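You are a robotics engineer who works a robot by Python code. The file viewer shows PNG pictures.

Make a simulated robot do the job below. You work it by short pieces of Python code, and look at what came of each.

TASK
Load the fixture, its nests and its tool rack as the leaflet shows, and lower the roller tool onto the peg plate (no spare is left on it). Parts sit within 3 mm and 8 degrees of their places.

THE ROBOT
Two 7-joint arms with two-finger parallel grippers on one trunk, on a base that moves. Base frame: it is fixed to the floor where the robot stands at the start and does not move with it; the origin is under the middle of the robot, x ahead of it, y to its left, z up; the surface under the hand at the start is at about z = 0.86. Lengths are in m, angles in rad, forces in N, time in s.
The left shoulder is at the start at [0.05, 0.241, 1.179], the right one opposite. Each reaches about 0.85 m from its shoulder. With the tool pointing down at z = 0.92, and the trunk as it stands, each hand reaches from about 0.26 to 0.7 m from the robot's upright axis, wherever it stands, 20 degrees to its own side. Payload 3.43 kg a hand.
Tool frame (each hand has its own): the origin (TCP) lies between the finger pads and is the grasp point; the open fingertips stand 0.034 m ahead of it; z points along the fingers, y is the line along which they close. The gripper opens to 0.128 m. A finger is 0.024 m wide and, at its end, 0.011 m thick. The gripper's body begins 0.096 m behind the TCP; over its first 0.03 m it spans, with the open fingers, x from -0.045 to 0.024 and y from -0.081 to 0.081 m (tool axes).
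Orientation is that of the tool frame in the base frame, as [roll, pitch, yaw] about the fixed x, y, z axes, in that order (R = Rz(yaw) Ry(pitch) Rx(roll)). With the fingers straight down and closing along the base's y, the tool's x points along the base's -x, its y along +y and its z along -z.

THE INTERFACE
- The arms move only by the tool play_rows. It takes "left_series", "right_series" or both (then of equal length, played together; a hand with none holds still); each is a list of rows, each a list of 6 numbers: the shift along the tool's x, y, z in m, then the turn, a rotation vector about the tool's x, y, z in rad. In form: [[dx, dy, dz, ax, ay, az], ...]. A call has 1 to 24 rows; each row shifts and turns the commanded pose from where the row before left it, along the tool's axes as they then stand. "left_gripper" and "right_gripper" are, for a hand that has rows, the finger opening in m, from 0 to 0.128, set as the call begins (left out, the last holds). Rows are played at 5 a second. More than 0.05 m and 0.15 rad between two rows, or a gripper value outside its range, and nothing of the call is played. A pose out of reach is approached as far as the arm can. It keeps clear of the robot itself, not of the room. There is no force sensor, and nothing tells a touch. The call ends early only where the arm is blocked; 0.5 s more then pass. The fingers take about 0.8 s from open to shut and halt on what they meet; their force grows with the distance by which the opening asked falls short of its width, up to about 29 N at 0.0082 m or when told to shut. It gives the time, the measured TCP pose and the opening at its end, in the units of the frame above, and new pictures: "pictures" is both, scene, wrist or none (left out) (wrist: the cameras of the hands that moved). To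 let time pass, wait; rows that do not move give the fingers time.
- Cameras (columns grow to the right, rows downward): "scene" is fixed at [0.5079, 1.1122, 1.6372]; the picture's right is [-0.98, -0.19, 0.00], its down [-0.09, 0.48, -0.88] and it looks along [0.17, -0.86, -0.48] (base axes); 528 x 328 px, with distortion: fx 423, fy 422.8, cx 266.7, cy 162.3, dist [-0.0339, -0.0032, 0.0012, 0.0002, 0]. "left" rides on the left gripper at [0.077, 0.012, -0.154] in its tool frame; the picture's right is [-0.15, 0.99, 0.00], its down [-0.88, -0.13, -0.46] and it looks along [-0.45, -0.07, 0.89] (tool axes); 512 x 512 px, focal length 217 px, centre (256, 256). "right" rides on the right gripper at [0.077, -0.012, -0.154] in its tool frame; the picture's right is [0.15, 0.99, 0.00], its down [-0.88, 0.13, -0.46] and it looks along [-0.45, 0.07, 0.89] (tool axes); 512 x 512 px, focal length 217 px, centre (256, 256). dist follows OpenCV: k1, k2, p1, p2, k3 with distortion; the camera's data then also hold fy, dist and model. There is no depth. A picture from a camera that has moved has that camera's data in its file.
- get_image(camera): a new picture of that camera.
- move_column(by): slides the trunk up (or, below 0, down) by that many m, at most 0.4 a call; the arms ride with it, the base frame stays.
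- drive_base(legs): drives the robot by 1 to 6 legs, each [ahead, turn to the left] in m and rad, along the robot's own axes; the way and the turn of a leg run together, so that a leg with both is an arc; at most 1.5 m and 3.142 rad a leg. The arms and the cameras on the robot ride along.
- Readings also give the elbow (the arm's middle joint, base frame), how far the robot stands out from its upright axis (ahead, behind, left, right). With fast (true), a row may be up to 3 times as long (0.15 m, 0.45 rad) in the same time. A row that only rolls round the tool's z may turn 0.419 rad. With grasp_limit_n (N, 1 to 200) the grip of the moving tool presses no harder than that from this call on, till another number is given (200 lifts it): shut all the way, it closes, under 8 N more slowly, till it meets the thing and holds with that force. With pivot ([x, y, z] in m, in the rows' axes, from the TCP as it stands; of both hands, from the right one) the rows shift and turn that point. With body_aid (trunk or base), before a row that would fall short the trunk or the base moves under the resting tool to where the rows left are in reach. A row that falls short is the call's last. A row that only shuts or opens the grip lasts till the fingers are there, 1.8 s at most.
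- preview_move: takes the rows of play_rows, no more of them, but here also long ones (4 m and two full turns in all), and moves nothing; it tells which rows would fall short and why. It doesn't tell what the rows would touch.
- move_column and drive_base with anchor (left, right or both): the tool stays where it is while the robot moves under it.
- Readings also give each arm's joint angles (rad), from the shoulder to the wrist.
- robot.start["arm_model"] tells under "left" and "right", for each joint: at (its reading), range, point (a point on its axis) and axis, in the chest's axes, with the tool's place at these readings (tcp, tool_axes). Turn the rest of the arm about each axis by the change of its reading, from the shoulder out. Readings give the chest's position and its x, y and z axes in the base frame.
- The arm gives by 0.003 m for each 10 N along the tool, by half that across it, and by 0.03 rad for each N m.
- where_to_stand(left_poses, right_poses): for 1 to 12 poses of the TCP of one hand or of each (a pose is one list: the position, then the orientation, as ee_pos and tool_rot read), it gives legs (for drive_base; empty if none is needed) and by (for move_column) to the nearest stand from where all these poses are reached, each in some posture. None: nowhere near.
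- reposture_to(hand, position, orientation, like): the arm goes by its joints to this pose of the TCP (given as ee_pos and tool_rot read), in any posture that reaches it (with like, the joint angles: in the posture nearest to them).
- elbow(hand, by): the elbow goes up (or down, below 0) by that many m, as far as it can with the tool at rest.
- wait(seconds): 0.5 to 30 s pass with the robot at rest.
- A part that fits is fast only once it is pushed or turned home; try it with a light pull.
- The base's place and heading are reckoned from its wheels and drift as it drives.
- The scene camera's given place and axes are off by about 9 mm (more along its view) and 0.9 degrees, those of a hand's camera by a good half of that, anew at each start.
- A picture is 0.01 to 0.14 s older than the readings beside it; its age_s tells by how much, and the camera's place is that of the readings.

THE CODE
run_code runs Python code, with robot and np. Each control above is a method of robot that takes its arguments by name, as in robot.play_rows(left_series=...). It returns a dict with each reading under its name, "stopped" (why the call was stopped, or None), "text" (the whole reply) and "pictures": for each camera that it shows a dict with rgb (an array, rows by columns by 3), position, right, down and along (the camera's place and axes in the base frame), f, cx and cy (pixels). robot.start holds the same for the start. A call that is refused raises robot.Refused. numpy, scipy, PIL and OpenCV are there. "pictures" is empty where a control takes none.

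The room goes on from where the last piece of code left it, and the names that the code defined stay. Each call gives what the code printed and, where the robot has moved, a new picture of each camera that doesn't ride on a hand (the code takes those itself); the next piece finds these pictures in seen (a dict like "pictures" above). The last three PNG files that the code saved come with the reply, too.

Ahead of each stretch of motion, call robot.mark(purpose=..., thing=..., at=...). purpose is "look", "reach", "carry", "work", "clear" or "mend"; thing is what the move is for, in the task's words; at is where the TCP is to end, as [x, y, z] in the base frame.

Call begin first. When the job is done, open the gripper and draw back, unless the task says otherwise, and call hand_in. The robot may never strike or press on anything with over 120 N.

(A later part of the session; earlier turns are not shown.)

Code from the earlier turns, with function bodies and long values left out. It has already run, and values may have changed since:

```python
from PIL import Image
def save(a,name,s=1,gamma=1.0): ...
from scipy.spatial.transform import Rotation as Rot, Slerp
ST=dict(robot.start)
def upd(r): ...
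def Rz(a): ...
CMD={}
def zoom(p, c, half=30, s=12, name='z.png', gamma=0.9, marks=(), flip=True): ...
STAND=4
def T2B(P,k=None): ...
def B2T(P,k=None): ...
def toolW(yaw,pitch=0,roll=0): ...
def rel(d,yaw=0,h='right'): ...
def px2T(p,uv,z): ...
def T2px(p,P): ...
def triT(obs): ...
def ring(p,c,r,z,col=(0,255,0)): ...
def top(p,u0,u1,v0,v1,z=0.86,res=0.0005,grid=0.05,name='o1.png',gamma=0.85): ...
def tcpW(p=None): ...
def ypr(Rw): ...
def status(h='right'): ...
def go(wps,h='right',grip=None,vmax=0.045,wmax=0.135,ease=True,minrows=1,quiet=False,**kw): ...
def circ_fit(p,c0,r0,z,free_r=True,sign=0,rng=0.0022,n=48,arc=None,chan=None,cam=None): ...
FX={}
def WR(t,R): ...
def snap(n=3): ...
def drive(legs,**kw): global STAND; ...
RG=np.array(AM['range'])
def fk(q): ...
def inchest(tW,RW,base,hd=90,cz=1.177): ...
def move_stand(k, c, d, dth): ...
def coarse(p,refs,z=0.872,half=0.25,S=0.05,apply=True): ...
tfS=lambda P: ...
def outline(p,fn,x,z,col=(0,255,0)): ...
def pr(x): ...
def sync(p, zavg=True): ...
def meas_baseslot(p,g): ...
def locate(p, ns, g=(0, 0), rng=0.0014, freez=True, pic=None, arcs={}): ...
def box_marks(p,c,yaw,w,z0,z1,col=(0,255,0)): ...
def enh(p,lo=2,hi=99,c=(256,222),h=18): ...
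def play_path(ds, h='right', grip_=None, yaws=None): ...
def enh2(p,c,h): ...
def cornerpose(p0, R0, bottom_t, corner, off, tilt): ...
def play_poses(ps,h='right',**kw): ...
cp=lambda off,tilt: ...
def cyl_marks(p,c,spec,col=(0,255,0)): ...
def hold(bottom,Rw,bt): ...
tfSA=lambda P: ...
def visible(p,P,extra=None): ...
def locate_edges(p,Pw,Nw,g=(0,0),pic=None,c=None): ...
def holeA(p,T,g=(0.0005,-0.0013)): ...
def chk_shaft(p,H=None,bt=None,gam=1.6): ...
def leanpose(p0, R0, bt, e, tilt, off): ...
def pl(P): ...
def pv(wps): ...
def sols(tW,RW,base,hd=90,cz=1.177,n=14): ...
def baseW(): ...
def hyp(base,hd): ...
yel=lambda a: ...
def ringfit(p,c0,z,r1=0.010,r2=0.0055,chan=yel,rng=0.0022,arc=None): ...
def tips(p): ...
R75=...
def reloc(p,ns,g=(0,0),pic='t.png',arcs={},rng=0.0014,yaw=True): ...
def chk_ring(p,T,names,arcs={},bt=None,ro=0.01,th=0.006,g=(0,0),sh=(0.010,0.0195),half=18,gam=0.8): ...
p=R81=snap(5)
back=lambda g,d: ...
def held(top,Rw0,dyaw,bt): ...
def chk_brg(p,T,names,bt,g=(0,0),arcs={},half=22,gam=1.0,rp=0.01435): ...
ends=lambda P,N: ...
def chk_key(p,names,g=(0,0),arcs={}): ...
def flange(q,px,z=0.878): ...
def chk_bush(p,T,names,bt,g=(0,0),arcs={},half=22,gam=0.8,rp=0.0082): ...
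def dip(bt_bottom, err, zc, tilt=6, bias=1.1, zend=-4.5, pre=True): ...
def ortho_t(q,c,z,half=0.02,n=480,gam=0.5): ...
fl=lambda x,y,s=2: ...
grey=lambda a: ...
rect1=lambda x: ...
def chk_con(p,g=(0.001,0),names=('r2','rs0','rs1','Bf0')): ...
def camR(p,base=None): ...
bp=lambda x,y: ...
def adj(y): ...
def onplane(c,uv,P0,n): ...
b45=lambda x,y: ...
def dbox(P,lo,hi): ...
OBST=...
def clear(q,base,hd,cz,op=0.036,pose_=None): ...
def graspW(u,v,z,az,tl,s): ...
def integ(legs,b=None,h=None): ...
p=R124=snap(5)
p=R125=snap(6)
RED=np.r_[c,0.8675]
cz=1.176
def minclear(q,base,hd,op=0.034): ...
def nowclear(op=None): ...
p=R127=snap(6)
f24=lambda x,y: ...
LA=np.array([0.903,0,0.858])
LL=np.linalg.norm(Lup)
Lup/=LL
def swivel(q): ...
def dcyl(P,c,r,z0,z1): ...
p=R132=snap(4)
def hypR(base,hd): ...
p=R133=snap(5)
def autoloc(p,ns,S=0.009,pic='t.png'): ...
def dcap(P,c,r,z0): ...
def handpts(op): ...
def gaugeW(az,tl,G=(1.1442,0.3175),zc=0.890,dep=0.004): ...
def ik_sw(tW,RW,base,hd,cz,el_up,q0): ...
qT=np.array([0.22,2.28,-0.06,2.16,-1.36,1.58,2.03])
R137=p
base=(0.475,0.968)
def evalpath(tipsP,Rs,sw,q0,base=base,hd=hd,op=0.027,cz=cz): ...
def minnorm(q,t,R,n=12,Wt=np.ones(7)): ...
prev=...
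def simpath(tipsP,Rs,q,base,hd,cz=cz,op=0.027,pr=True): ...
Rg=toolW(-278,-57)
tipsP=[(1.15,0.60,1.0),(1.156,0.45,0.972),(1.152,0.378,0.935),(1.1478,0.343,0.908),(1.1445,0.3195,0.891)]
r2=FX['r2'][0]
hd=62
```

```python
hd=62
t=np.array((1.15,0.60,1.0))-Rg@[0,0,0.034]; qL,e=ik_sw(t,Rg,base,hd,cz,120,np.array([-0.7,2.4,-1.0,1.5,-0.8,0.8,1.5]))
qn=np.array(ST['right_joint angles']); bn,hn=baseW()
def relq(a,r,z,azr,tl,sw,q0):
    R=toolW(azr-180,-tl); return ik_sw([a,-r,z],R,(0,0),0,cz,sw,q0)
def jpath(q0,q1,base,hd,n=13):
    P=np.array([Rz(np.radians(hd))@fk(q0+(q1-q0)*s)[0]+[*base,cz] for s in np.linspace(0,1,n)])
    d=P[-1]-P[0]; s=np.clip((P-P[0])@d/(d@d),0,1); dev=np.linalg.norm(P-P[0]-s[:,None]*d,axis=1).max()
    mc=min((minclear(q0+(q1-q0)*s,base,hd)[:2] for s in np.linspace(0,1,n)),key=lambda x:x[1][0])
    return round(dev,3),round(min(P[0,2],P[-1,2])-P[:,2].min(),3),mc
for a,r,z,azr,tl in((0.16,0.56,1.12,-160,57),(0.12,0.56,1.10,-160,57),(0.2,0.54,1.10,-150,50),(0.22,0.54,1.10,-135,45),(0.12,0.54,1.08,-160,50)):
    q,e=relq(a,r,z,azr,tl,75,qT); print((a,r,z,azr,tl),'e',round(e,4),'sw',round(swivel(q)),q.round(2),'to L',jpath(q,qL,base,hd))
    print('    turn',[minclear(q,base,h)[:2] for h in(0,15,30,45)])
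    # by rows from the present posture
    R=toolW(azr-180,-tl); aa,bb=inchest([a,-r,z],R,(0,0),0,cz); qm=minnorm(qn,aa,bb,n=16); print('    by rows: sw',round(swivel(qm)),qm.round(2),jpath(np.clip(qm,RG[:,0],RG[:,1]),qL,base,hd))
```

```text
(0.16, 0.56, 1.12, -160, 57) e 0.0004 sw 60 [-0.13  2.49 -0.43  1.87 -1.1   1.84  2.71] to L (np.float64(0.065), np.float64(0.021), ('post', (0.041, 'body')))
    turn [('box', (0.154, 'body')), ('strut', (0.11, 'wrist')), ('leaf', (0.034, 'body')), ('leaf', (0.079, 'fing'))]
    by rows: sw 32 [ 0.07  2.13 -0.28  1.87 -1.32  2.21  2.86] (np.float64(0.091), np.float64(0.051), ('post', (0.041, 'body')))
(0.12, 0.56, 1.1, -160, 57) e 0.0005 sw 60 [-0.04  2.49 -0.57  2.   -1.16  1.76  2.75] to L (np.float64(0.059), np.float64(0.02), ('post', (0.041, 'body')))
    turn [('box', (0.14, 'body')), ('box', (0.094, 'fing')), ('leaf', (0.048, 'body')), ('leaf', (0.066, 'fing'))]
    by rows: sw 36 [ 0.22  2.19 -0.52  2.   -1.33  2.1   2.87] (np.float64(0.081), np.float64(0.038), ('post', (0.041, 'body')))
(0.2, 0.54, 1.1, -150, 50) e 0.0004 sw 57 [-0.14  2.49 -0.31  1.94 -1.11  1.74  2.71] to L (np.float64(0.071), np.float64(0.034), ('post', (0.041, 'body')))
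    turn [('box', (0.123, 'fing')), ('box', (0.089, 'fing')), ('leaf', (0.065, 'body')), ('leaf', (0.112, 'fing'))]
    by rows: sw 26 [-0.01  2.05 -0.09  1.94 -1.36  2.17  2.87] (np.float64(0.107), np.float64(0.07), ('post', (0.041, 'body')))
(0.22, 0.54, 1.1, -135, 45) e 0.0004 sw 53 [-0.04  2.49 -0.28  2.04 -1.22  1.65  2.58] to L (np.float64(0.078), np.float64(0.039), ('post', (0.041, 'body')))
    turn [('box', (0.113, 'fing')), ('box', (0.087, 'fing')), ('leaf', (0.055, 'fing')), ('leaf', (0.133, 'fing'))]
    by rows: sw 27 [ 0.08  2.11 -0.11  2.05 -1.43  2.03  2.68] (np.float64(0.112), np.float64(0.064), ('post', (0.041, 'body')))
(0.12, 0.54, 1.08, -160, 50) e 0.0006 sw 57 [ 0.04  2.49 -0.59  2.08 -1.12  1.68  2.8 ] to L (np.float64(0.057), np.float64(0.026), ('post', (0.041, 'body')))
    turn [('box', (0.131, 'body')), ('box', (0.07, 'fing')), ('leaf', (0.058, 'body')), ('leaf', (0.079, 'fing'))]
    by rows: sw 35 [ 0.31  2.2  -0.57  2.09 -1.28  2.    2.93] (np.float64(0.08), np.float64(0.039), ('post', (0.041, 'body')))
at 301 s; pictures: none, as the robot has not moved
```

```python
for a,r,z,azr,tl in((0.12,0.52,1.13,-150,45),(0.14,0.52,1.13,-145,42),(0.10,0.52,1.13,-155,48),(0.14,0.52,1.15,-140,40),(0.10,0.50,1.12,-150,45)):
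    R=toolW(azr-180,-tl); aa,bb=inchest([a,-r,z],R,(0,0),0,cz); qm=minnorm(qn,aa,bb,n=16); print((a,r,z,azr,tl),'by rows: sw',round(swivel(qm)),qm.round(2),jpath(np.clip(qm,RG[:,0],RG[:,1]),qL,base,hd))
    print('    turn',[minclear(qm,base,h)[:2] for h in(0,15,25,35,45)])
    Q=Rz(np.radians(hn)); print('   ',pv([rel([-0.02,0,0.06]),WR(Q@[a,-r,z]+[*bn,0],Q@R)]),(Q@[a,-r,z]+[*bn,0]).round(3))
```

```text
(0.12, 0.52, 1.13, -150, 45) by rows: sw 39 [ 0.39  2.42 -0.48  2.19 -1.18  1.93  2.73] (np.float64(0.086), np.float64(0.03), ('post', (0.041, 'body')))
    turn [('box', (0.183, 'fing')), ('box', (0.118, 'fing')), ('box', (0.117, 'fing')), ('box', (0.117, 'fing')), ('leaf', (0.113, 'fing'))]
    OK [ 0.588 -0.041  1.13 ]
(0.14, 0.52, 1.13, -145, 42) by rows: sw 38 [ 0.39  2.4  -0.43  2.18 -1.19  1.9   2.67] (np.float64(0.09), np.float64(0.034), ('post', (0.041, 'body')))
    turn [('box', (0.167, 'fing')), ('box', (0.117, 'fing')), ('box', (0.117, 'fing')), ('strut', (0.112, 'fing')), ('leaf', (0.113, 'fing'))]
    OK [ 0.588 -0.021  1.13 ]
(0.1, 0.52, 1.13, -155, 48) by rows: sw 41 [ 0.39  2.44 -0.54  2.2  -1.17  1.95  2.78] (np.float64(0.081), np.float64(0.025), ('post', (0.041, 'body')))
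    turn [('box', (0.186, 'body')), ('box', (0.12, 'fing')), ('box', (0.118, 'fing')), ('leaf', (0.111, 'body')), ('leaf', (0.114, 'fing'))]
    OK [ 0.588 -0.061  1.13 ]
(0.14, 0.52, 1.15, -140, 40) by rows: sw 39 [ 0.44  2.49 -0.42  2.19 -1.17  1.86  2.54] (np.float64(0.091), np.float64(0.028), ('post', (0.041, 'body')))
    turn [('box', (0.179, 'fing')), ('box', (0.136, 'fing')), ('box', (0.136, 'fing')), ('strut', (0.12, 'fing')), ('leaf', (0.119, 'fing'))]
    OK [ 0.588 -0.021  1.15 ]
(0.1, 0.5, 1.12, -150, 45) by rows: sw 40 [ 0.44  2.46 -0.51  2.31 -1.15  1.9   2.78] (np.float64(0.083), np.float64(0.03), ('post', (0.041, 'body')))
    turn [('box', (0.179, 'body')), ('box', (0.108, 'fing')), ('box', (0.107, 'fing')), ('box', (0.107, 'fing')), ('box', (0.11, 'fing'))]
    OK [ 0.568 -0.06   1.12 ]
at 301 s; pictures: scene
```

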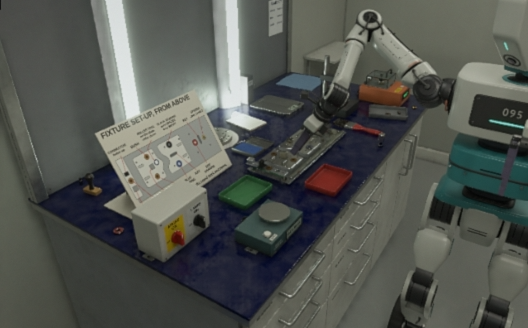

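```python
tG=np.array([1.1445,0.3195,0.891])-Rg@[0,0,0.034]
robot.mark(purpose="reach",thing="plug gauge",at=[float(x) for x in T2B(tG)])
def travel(a=0.14,r=0.52,z=1.12,azr=-145,tl=42):
    b,h=baseW(); Q=Rz(np.radians(h)); return WR(Q@[a,-r,z]+[*b,0],Q@toolW(azr-180,-tl))
ok=go([rel([-0.02,0,0.06]),travel()],grip=0.027)
R138=snap(); save(R138['rgb'],'r.png',2,0.85)
b,h=baseW(); legs=[[0.905,np.radians(90-h)],[0.3456,-1.571]]; integ(legs)
```

```text
t=303.2 uvz [ 0.5878 -0.0201  1.1208] yaw,pitch,side [124.07 -42.17   0.2 ] open 0.0267 q [ 0.34  2.44 -0.45  2.2  -1.18  1.83  2.68] elbow [ 0.51 -0.17  1.4 ] base [ 0.067 -0.154] 89.3
  rows 11 err mm [-0.6  0.5  0.8] deg [-0.25  0.07 -0.19]
  -> [0.072 0.751] 90.0
  -> [0.292 0.971] -0.0
at 303 s; pictures: scene, r.png
```

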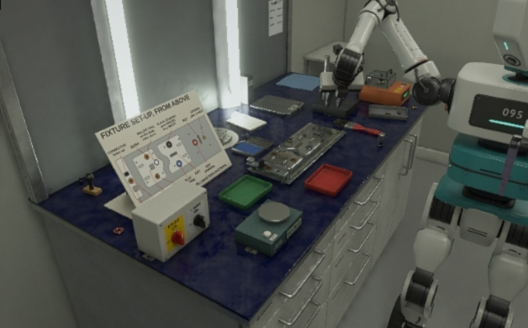

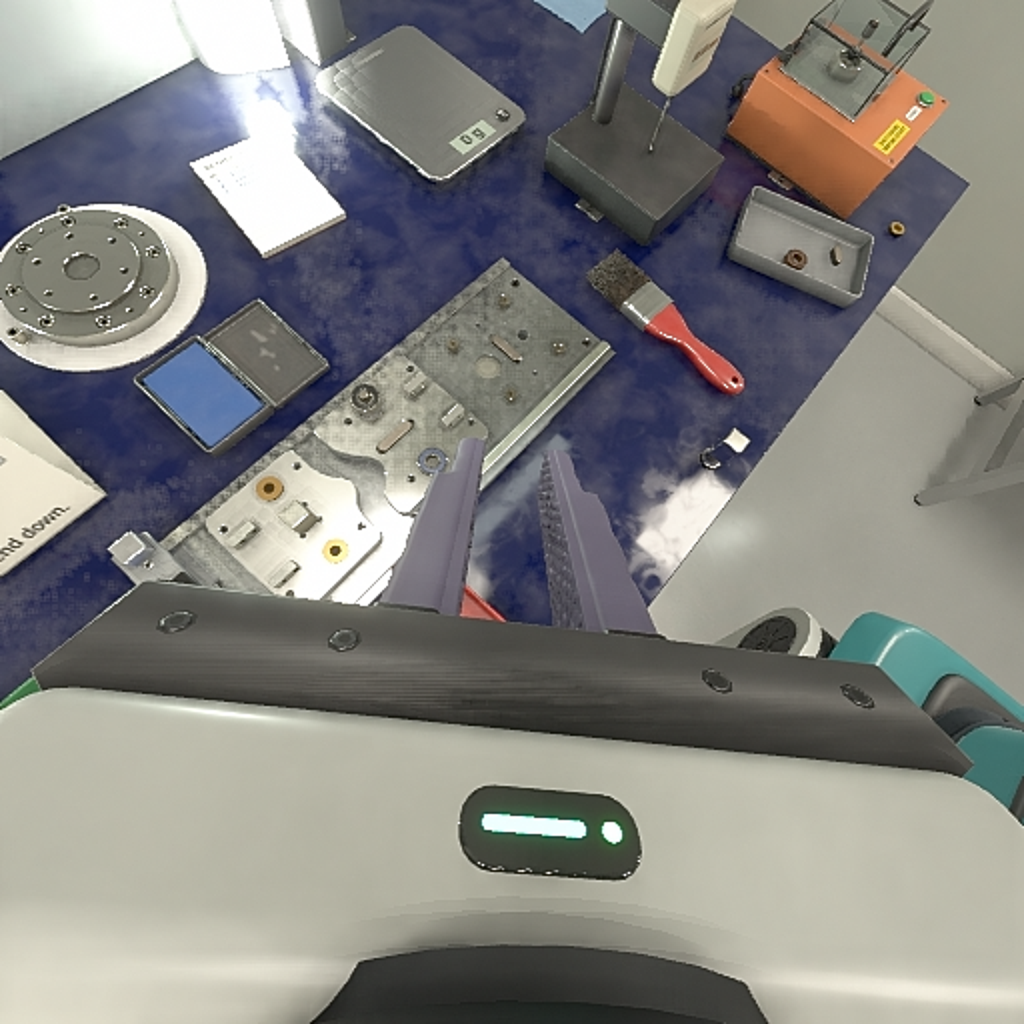

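```python
for k in('Bbn','Bbf'):
    obs=[]
    for p in(R137,R138):
        c,r,e=circ_fit(p,FX[k][0],0.011,0.894,rng=0.002,chan=yel); obs.append((p,T2px(p,[*c,0.894]))); print(k,c.round(4),round(r,4))
    print(k,FX[k][0].round(4),triT(obs))
Image.fromarray(np.hstack([zoom(R138,T2px(R138,FX[k][0]),16,15,None,1.3,flip=False) for k in('Bbn','Bbf')])).save('z.png')
```

```text
Bbn [0.6964 0.0525] 0.0106
Bbn [0.6953 0.0513] 0.0106
Bbn [0.6972 0.0515 0.891 ] (array([0.69784261, 0.05197326, 0.88595746]), [array([ 0.1, -0.1]), array([-0. ,  0.1])])
Bbf [0.7789 0.0512] 0.0108
Bbf [0.7784 0.0502] 0.0109
Bbf [0.7803 0.0503 0.891 ] (array([0.78334857, 0.05077426, 0.88504668]), [array([-0. ,  0.1]), array([-0. , -0.1])])
at 303 s; pictures: z.png
```

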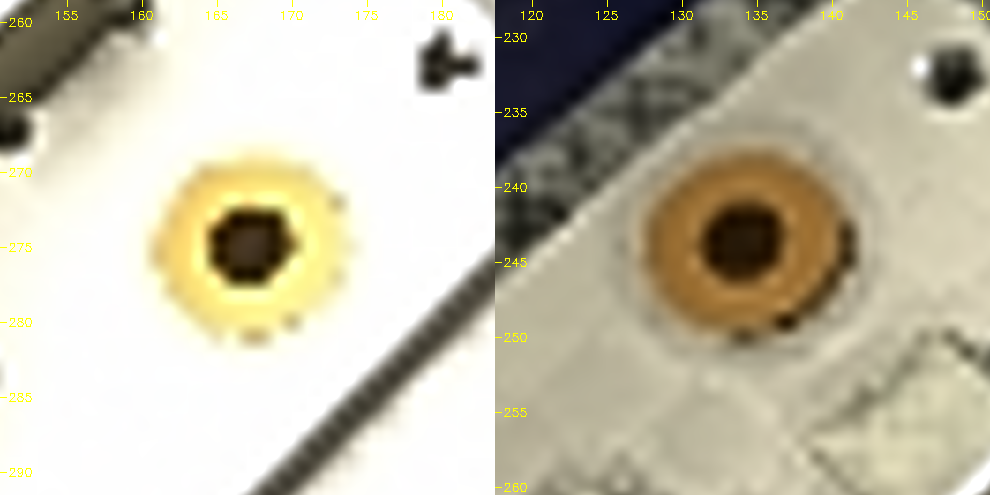

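```python
r=drive(legs); print(r['stopped'])
R139=snap(); save(R139['rgb'],'r.png',2,0.85)
coarse(R139,[R124,R125,R81,R75,R133],z=0.862,apply=False)
```

```text
t=311.8 uvz [0.454  0.4804 1.1204] yaw,pitch,side [ 36.81 -41.94   0.07] open 0.0267 q [ 0.35  2.44 -0.45  2.2  -1.18  1.83  2.67] elbow [0.3  0.55 1.4 ] base [0.3 1. ] 1.8
None
coarse shift mm [-4.  13.8] deg 0.0 score 0.32
at 312 s; pictures: scene, r.png
```

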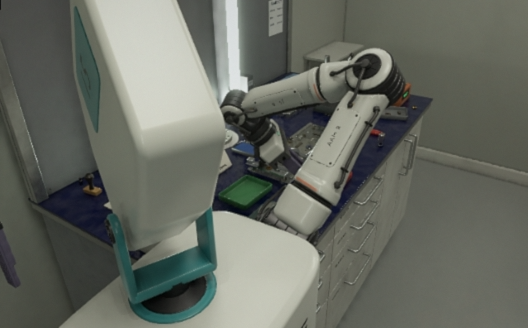

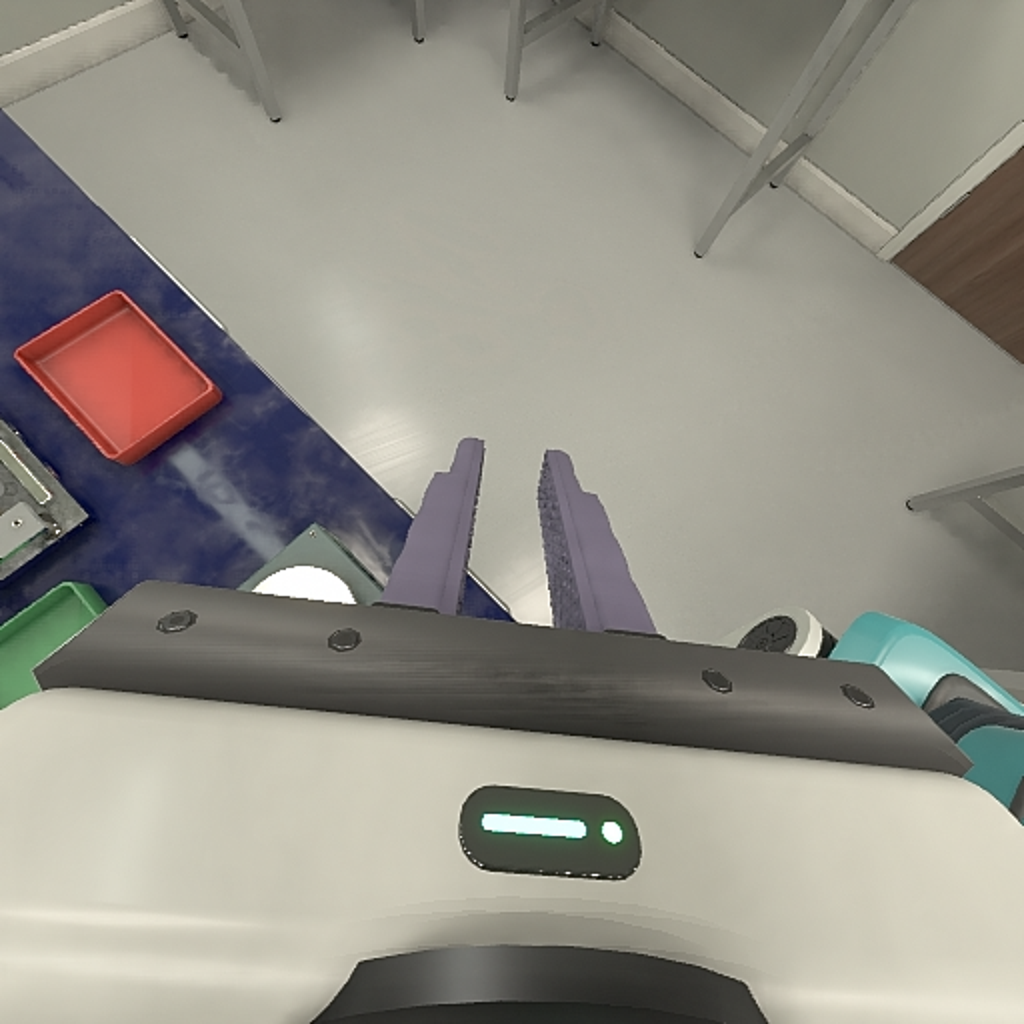

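```python
a=top(R139,0.40,0.80,-0.15,0.45,z=0.88,res=0.0008,name=None)
outs=[a]
for r_ in(R133,R124): outs.append(top(r_,0.40,0.80,-0.15,0.45,z=0.88,res=0.0008,name=None))
Image.fromarray(np.vstack(outs)).save('o1.png')
```

```text
at 312 s; pictures: o1.png
```

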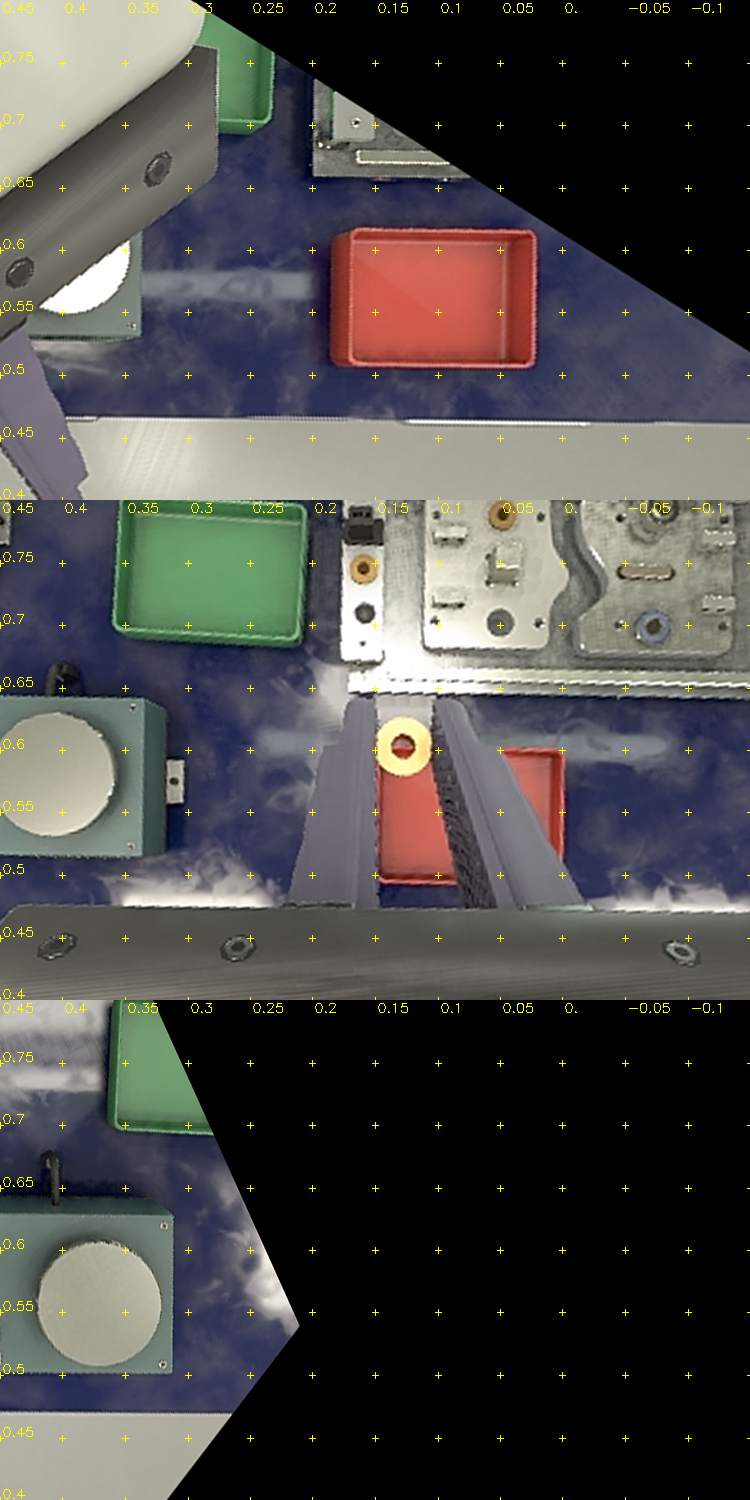

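```python
for px in((965,190),(750,465),(660,592)): print('edge R138',px2T(R138,np.array(px)/2-0.25,0.8595).round(4))
for px in((3,112),(180,290),(505,612)): print('edge R139',px2T(R139,np.array(px)/2-0.25,0.8595).round(4))
print('rs0',px2T(R139,np.array((16.5,522.5))/2-0.25,0.9).round(4),FX['rs0'][0].round(4))
for px in((118,291),(15,355),(222,394)): print('tray R139',px2T(R139,np.array(px)/2-0.25,0.885).round(4))
c=T2px(R133,[0.55,0.0,0.885]); zoom(R133,c,45,9,'z.png',flip=False)
print('scale screw',px2T(R139,np.array((313.5,534))/2-0.25,0.915).round(4))
```

```text
edge R138 [ 0.4278 -0.9096  0.8595]
edge R138 [ 0.4432 -0.3089  0.8595]
edge R138 [ 0.4408 -0.1259  0.8595]
edge R139 [ 0.459  -0.2725  0.8595]
edge R139 [0.4638 0.0404 0.8595]
edge R139 [0.468  0.5207 0.8595]
rs0 [0.6921 0.1819 0.9   ] [0.796  0.1563 0.9   ]
tray R139 [0.5087 0.0319 0.885 ]
tray R139 [0.6132 0.0321 0.885 ]
tray R139 [0.5085 0.1856 0.885 ]
scale screw [0.5357 0.3592 0.915 ]
at 312 s; pictures: z.png
```

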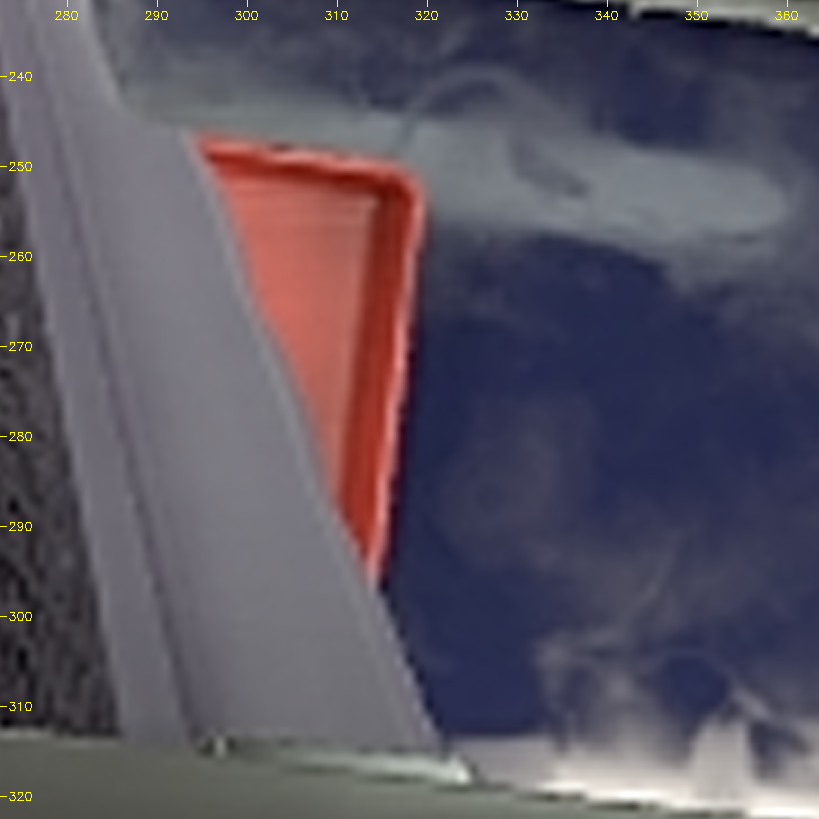

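```python
print(FX['rs1'][0])
move_stand(STAND,np.array([0.69,0.18]),np.array([-0.014,-0.024]),0); status()
b,h=baseW(); d=np.array([0.472,0.970])-b; a=2*(np.arctan2(d[1],d[0])-np.radians(h))
legs=[[float(np.linalg.norm(d)),float(a)],[0,float(np.radians(61-h)-a)]]; print(legs); integ(legs)
r=drive(legs); print(r['stopped'])
R140=snap(); save(R140['rgb'],'r.png',2,0.85)
```

```text
[0.678  0.1577 0.9   ]
t=311.8 uvz [0.44   0.4564 1.1204] yaw,pitch,side [ 36.81 -41.94   0.07] open 0.0267 q [ 0.35  2.44 -0.45  2.2  -1.18  1.83  2.67] elbow [0.29 0.53 1.4 ] base [0.286 0.976] 1.8
[[0.18642993394494967, -0.12466669548474228], [0, 1.1583111029235296]]
  -> [0.472 0.97 ] -5.4
  -> [0.472 0.97 ] 61.0
t=316.3 uvz [0.9952 0.8436 1.1207] yaw,pitch,side [ 9.675e+01 -4.200e+01  7.000e-02] open 0.0267 q [ 0.35  2.44 -0.45  2.2  -1.18  1.83  2.67] elbow [0.86 0.74 1.4 ] base [0.473 0.967] 61.8
None
at 316 s; pictures: scene, r.png
```

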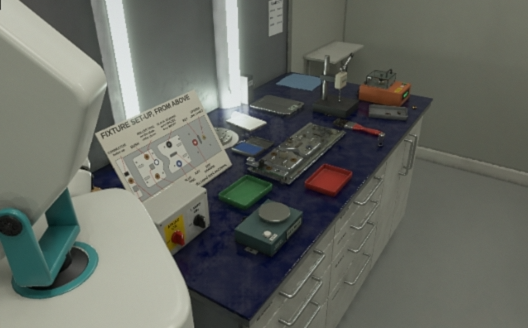

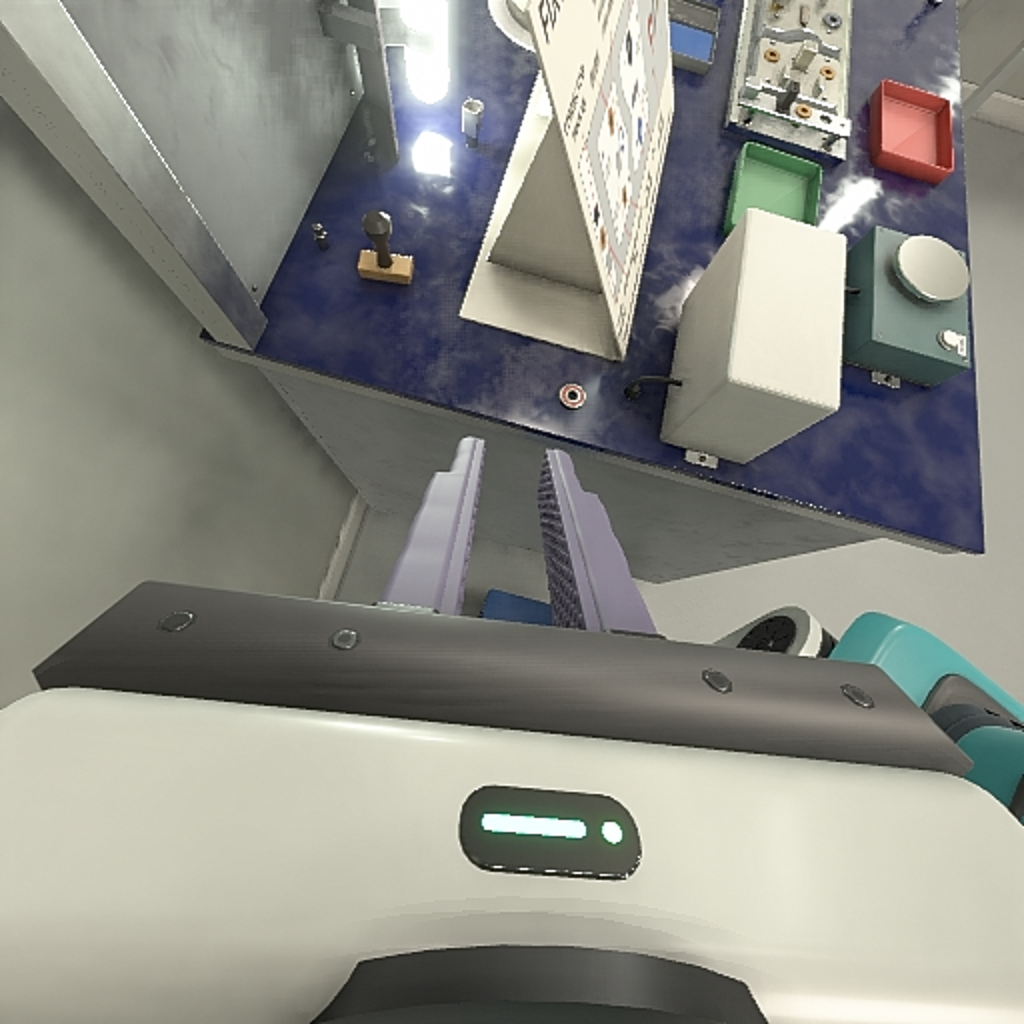

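```python
print(RED)
h2=lambda x,y:np.array([x,y])/2-0.25
pairs={'red':((572.5,396),(748.5,563),0.8675),'footA':((460,316),(583,441),0.862),'footB':((625,360),(821,499),0.862),'stampA':((358,271),(432,381),0.876),'stampB':((411,277.5),(510,385),0.876),'post':((268,320),(307,467),0.8595),'grom':((633,391),(829,548),0.863)}
A=[];B=[]
for k,(a,b,z) in pairs.items():
    pa,pb=px2T(R140,h2(*a),z),px2T(R127,h2(*b),z); A.append(pa);B.append(pb); print(k,pa.round(4),pb.round(4),((pb-pa)*1000).round(1))
Image.fromarray(np.vstack([top(p,0.85,1.32,0.22,0.70,z=0.862,res=0.0007,name=None) for p in(R140,R127)])).save('o1.png')
```

```text
[0.95085035 0.63541624 0.8675    ]
red [0.9481 0.6383 0.8675] [0.952  0.6341 0.8675] [ 3.9 -4.1  0. ]
footA [1.0903 0.5743 0.862 ] [1.0946 0.572  0.862 ] [ 4.3 -2.3  0. ]
footB [0.8976 0.5727 0.862 ] [0.9015 0.5728 0.862 ] [3.9 0.1 0. ]
stampA [1.2062 0.5642 0.876 ] [1.2108 0.5587 0.876 ] [ 4.6 -5.5 -0. ]
stampB [1.1505 0.5541 0.876 ] [1.157  0.5484 0.876 ] [ 6.5 -5.7  0. ]
post [1.2828 0.6402 0.8595] [1.2868 0.6364 0.8595] [ 4.  -3.8  0. ]
grom [0.8825 0.6096 0.863 ] [0.8877 0.6088 0.863 ] [ 5.2 -0.8  0. ]
at 316 s; pictures: o1.png
```

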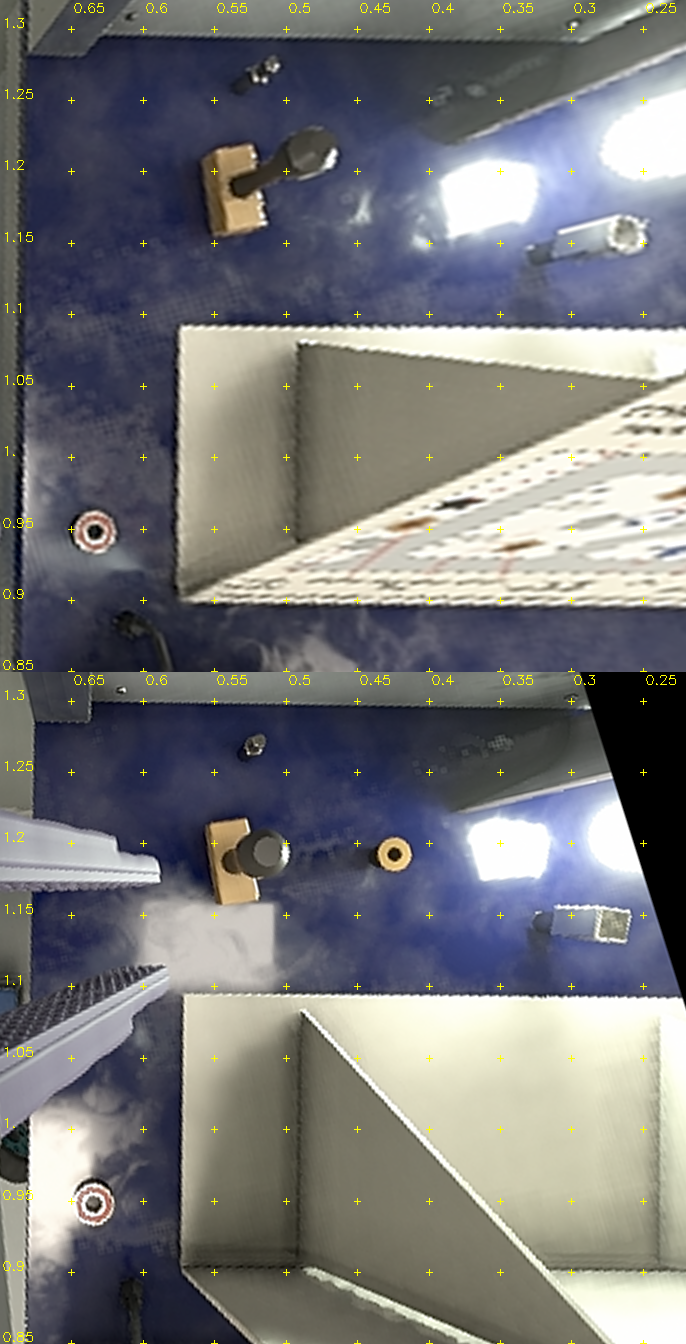

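```python
move_stand(STAND,np.array([1.05,0.58]),np.array([0.0045,-0.003]),np.radians(-0.4)); status()
base,hd=baseW(); cz=ST['chest position'][2]; print(base,hd,cz)
tL=np.array((1.15,0.60,1.0))-Rg@[0,0,0.034]; qL,e=ik_sw(tL,Rg,base,hd,cz,120,qL); print(qL.round(2),e,swivel(qL))
qn=np.array(ST['right_joint angles']); print(jpath(qn,qL,base,hd))
for s in np.linspace(0,1,9):
    q=qn+(qL-qn)*s; a,b,_=fk(q); print('   ',(Rz(np.radians(hd))@a+[*base,cz]).round(3),minclear(q,base,hd))
qs=simpath(tipsP,[Rg]*5,qL,base,hd,cz)
```

```text
t=316.3 uvz [1.0015 0.841  1.1207] yaw,pitch,side [ 9.635e+01 -4.200e+01  7.000e-02] open 0.0267 q [ 0.35  2.44 -0.45  2.2  -1.18  1.83  2.67] elbow [0.87 0.74 1.4 ] base [0.48  0.968] 61.4
[0.47993933 0.96787136] 61.36521908665381 1.1748
[-0.82  2.48 -1.15  1.51 -0.64  0.86  2.04] 9.112128512711324e-08 120.00009667221649
(np.float64(0.082), np.float64(0.031), ('post', (0.041, 'body')))
    [1.003 0.842 1.12 ] ('box', (0.231, 'fing'), 0.237, array([0.87, 0.74, 1.4 ]))
    [1.009 0.839 1.086] ('box', (0.216, 'fing'), 0.232, array([0.88, 0.77, 1.4 ]))
    [1.016 0.828 1.055] ('box', (0.202, 'fing'), 0.221, array([0.9 , 0.8 , 1.41]))
    [1.027 0.81  1.027] ('box', (0.191, 'fing'), 0.205, array([0.91, 0.83, 1.4 ]))
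    [1.042 0.784 1.005] ('leaf', (0.182, 'fing'), 0.182, array([0.93, 0.86, 1.4 ]))
    [1.062 0.75  0.991] ('leaf', (0.154, 'fing'), 0.154, array([0.94, 0.88, 1.39]))
    [1.087 0.71  0.987] ('post', (0.114, 'body'), 0.127, array([0.96, 0.91, 1.37]))
    [1.118 0.667 0.996] ('post', (0.076, 'body'), 0.11, array([0.97, 0.93, 1.35]))
    [1.154 0.628 1.019] ('post', (0.041, 'body'), 0.11, array([0.98, 0.95, 1.33]))
   [1.15 0.6  1.  ] sw 120 q [-0.82  2.48 -1.15  1.51 -0.64  0.86  2.04] {}
   [1.156 0.45  0.972] sw 121 q [-0.73  2.12 -1.36  1.21 -0.67  0.73  1.88] {'wall': (0.037, 'body')}
   [1.152 0.378 0.935] sw 122 q [-0.68  1.87 -1.44  0.95 -0.64  0.71  1.79] {'strut': (0.035, 'body'), 'lamp': (0.038, 'fing'), 'stamp': (0.036, 'body')}
   [1.148 0.343 0.908] sw 123 q [-0.66  1.71 -1.47  0.76 -0.61  0.72  1.74] {'strut': (0.023, 'body'), 'lamp': (0.012, 'fing'), 'stamp': (0.033, 'body')}
   [1.144 0.32  0.891] sw 124 q [-0.66  1.58 -1.49  0.59 -0.55  0.75  1.67] {'leaf': (0.031, 'fore'), 'strut': (0.02, 'body'), 'lamp': (0.005, 'fing'), 'stamp': (0.032, 'wrist')}
at 316 s; pictures: none, as the robot has not moved
```

```python
P=WR(tL,Rg); x=pl(P)
try:
    r=upd(robot.reposture_to(hand='right',position=x[:3],orientation=x[3:],like=[float(v) for v in qL])); CMD['right']=P; print(r['stopped']); status(); nowclear(); print('swivel',swivel(np.array(ST['right_joint angles'])))
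    R141=snap(); save(R141['rgb'],'r.png',2,0.85)
except robot.Refused as e: print('refused',e)
```

```text
None
t=319.2 uvz [1.1547 0.6285 1.0188] yaw,pitch,side [ 82.18 -57.07  -0.17] open 0.0267 q [-0.83  2.48 -1.15  1.5  -0.63  0.86  2.04] elbow [0.98 0.96 1.32] base [0.48  0.968] 61.5
clear {'wall': (0.057, 'body'), 'post': (0.039, 'body'), 'stamp': (0.072, 'fing')} elbow [0.98 0.96 1.33]
swivel 120.52953643036247
at 319 s; pictures: scene, r.png
```

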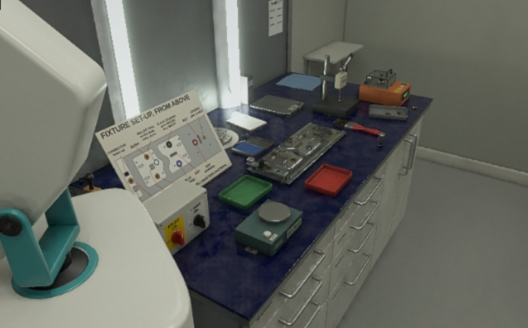

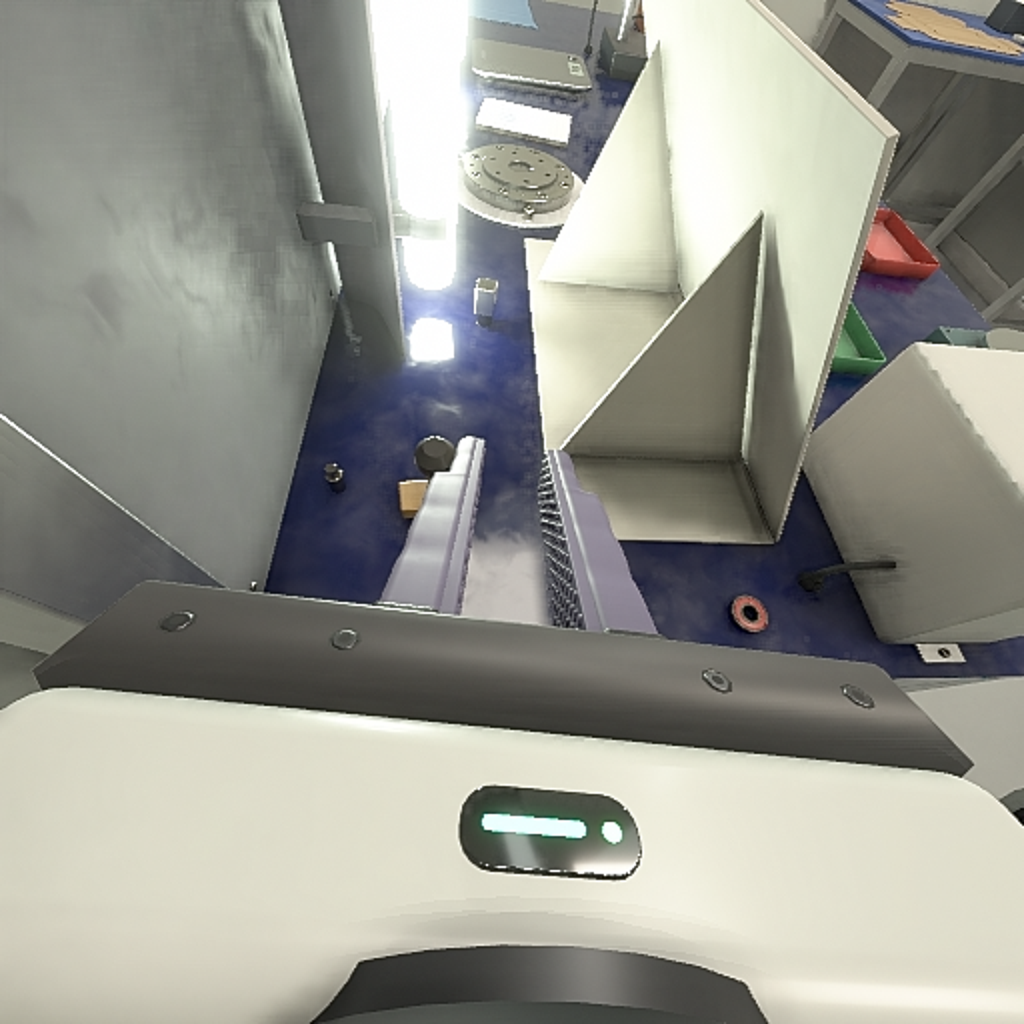

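```python
print('leaf corner',triT([(R140,h2(543,72)),(R141,h2(894,135))]))
print('red',px2T(R141,h2(749.5,613),0.8675).round(4),'footB',px2T(R141,h2(778,543),0.862).round(4))
print('gusset foot',px2T(R141,h2(561,449),0.863).round(4),'apex',triT([(R132,h2(939,126)),(R141,h2(763,212))]))
G=np.array([1.1442,0.3175]); 
def gmarks(p,G,yaw=-8,z0=0.876,z1=0.902,w=0.01,zb=0.86,col=(0,255,0)):
    c=np.array([[w,w],[w,-w],[-w,-w],[-w,w],[w,w]])@Rz(np.radians(yaw))[:2,:2].T+G[:2]
    return [(T2px(p,np.c_[c,np.full(5,z)]),col) for z in(z0,z1)]+[ring(p,np.r_[G[:2],zb],0.0078,zb,(255,0,0))]
c=T2px(R141,[*G,0.885]); Image.fromarray(np.hstack([zoom(R141,c,22,12,None,1.0,marks=gmarks(R141,G),flip=False),zoom(R141,c,22,12,None,1.0,flip=False)])).save('z.png')
```

```text
leaf corner (array([1.04481267, 0.56518842, 1.10961944]), [array([ -0.3, -16.7]), array([-6.4, 27.8])])
red [0.9537 0.6317 0.8675] footB [0.9024 0.5707 0.862 ]
gusset foot [1.0816 0.4804 0.863 ] apex (array([1.03155831, 0.49604151, 1.07051873]), [array([-2.7, -0.5]), array([ 1.8, -0.2])])
at 319 s; pictures: z.png
```

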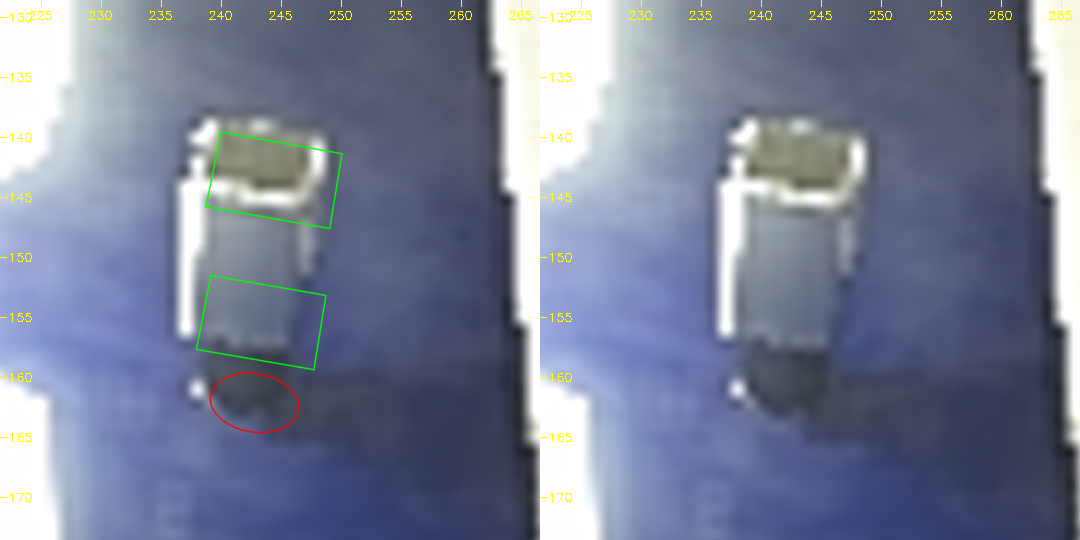

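```python
move_stand(STAND,np.array([1.05,0.5]),np.array([-0.0025,0.0035]),0)
print('corner px',T2px(R141,[1.054,0.576,1.124])*2,T2px(R140,[1.054,0.576,1.124])*2,LA+Lup*LL)
print('leaf corner',triT([(R140,h2(565,128)),(R141,h2(894,135))]))
print('apex clearance to model',OBST['strut'](np.array([[1.029,0.4995,1.0705]])))
base,hd=baseW(); qn=np.array(ST['right_joint angles'])
tipW=lambda tp,R:WR(np.array(tp)-R@[0,0,0.034],R)
qs=simpath(tipsP,[Rg]*5,qn,base,hd,cz)
print(pv([tipW(tp,Rg) for tp in tipsP[1:]]))
zoom(R140,h2(555,100),45,9,'z.png',flip=False,marks=[(T2px(R140,[1.054,0.576,1.124]),(255,0,0))]);
```

```text
corner px [901.21969254 139.80048628] [522.91665251   6.14472014] [1.054 0.    1.124]
leaf corner (array([1.02812079, 0.56578426, 1.09689167]), [array([ -1.3, -29.3]), array([-6.4, 48.7])])
apex clearance to model [0.0075]
   [1.15 0.6  1.  ] sw 120 q [-0.83  2.47 -1.16  1.49 -0.63  0.86  2.03] {}
   [1.156 0.45  0.972] sw 122 q [-0.73  2.1  -1.37  1.19 -0.66  0.74  1.86] {'wall': (0.037, 'body')}
   [1.152 0.378 0.935] sw 123 q [-0.68  1.85 -1.45  0.92 -0.62  0.72  1.77] {'strut': (0.035, 'body'), 'lamp': (0.038, 'fing'), 'stamp': (0.036, 'body')}
   [1.148 0.343 0.908] sw 123 q [-0.66  1.69 -1.48  0.72 -0.58  0.74  1.71] {'strut': (0.023, 'body'), 'lamp': (0.012, 'fing'), 'stamp': (0.033, 'body')}
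   [1.144 0.32  0.891] sw 125 q [-0.66  1.55 -1.5   0.52 -0.52  0.78  1.64] {'leaf': (0.03, 'fore'), 'strut': (0.02, 'body'), 'lamp': (0.005, 'fing'), 'stamp': (0.032, 'wrist')}
OK
at 319 s; pictures: scene, z.png
```

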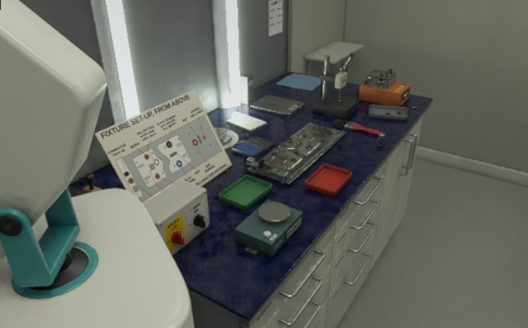

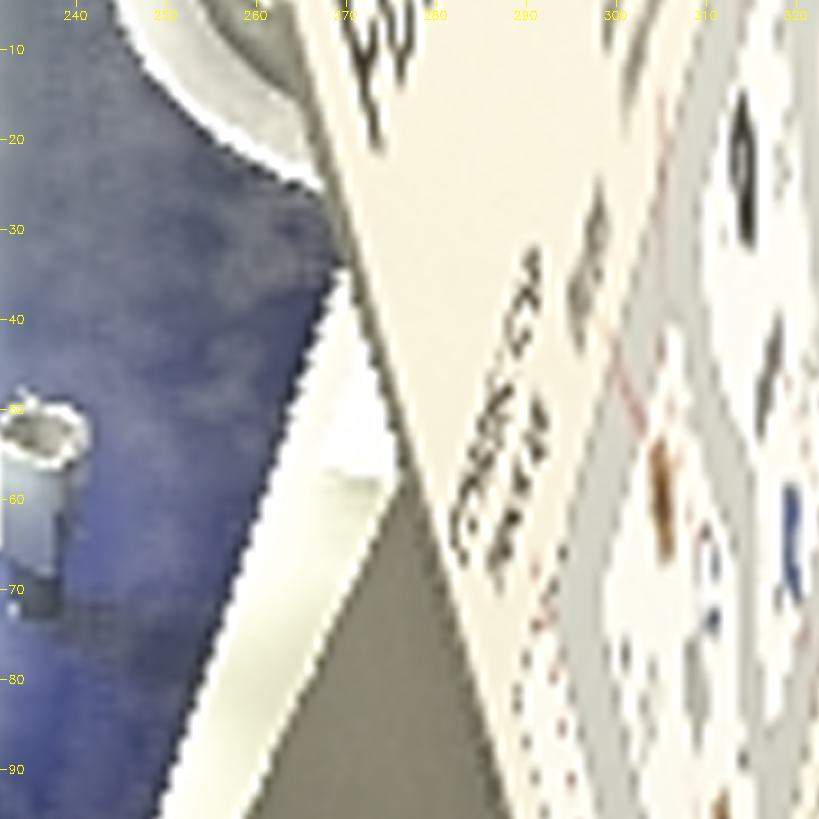

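```python
ok=go([tipW((1.156,0.45,0.972),Rg),tipW((1.152,0.378,0.935),Rg)],vmax=0.035); nowclear(); print('swivel',swivel(np.array(ST['right_joint angles'])))
R142=snap(); save(R142['rgb'],'r.png',2,0.85); print(tips(R142))
c=T2px(R142,[*G,0.885]); Image.fromarray(np.hstack([zoom(R142,c,30,9,None,1.0,marks=gmarks(R142,G),flip=False),zoom(R142,c,30,9,None,1.0,flip=False)])).save('z.png')
```

```text
t=321.6 uvz [1.1557 0.4066 0.9535] yaw,pitch,side [ 82.07 -57.07  -0.17] open 0.0267 q [-0.62  1.84 -1.47  0.91 -0.67  0.73  1.79] elbow [1.   0.79 1.23] base [0.477 0.971] 61.5
  rows 9 err mm [-0.3  0.3 -0. ] deg [-0.09 -0.16  0.07]
clear {'leaf': (0.068, 'body'), 'strut': (0.037, 'body'), 'wall': (0.039, 'body'), 'post': (0.049, 'wrist'), 'lamp': (0.037, 'fing'), 'stamp': (0.035, 'body')} elbow [1.   0.79 1.23]
swivel 120.23480591862796
[1.15163884 0.37579456 0.93386208]
at 322 s; pictures: scene, r.png, z.png
```

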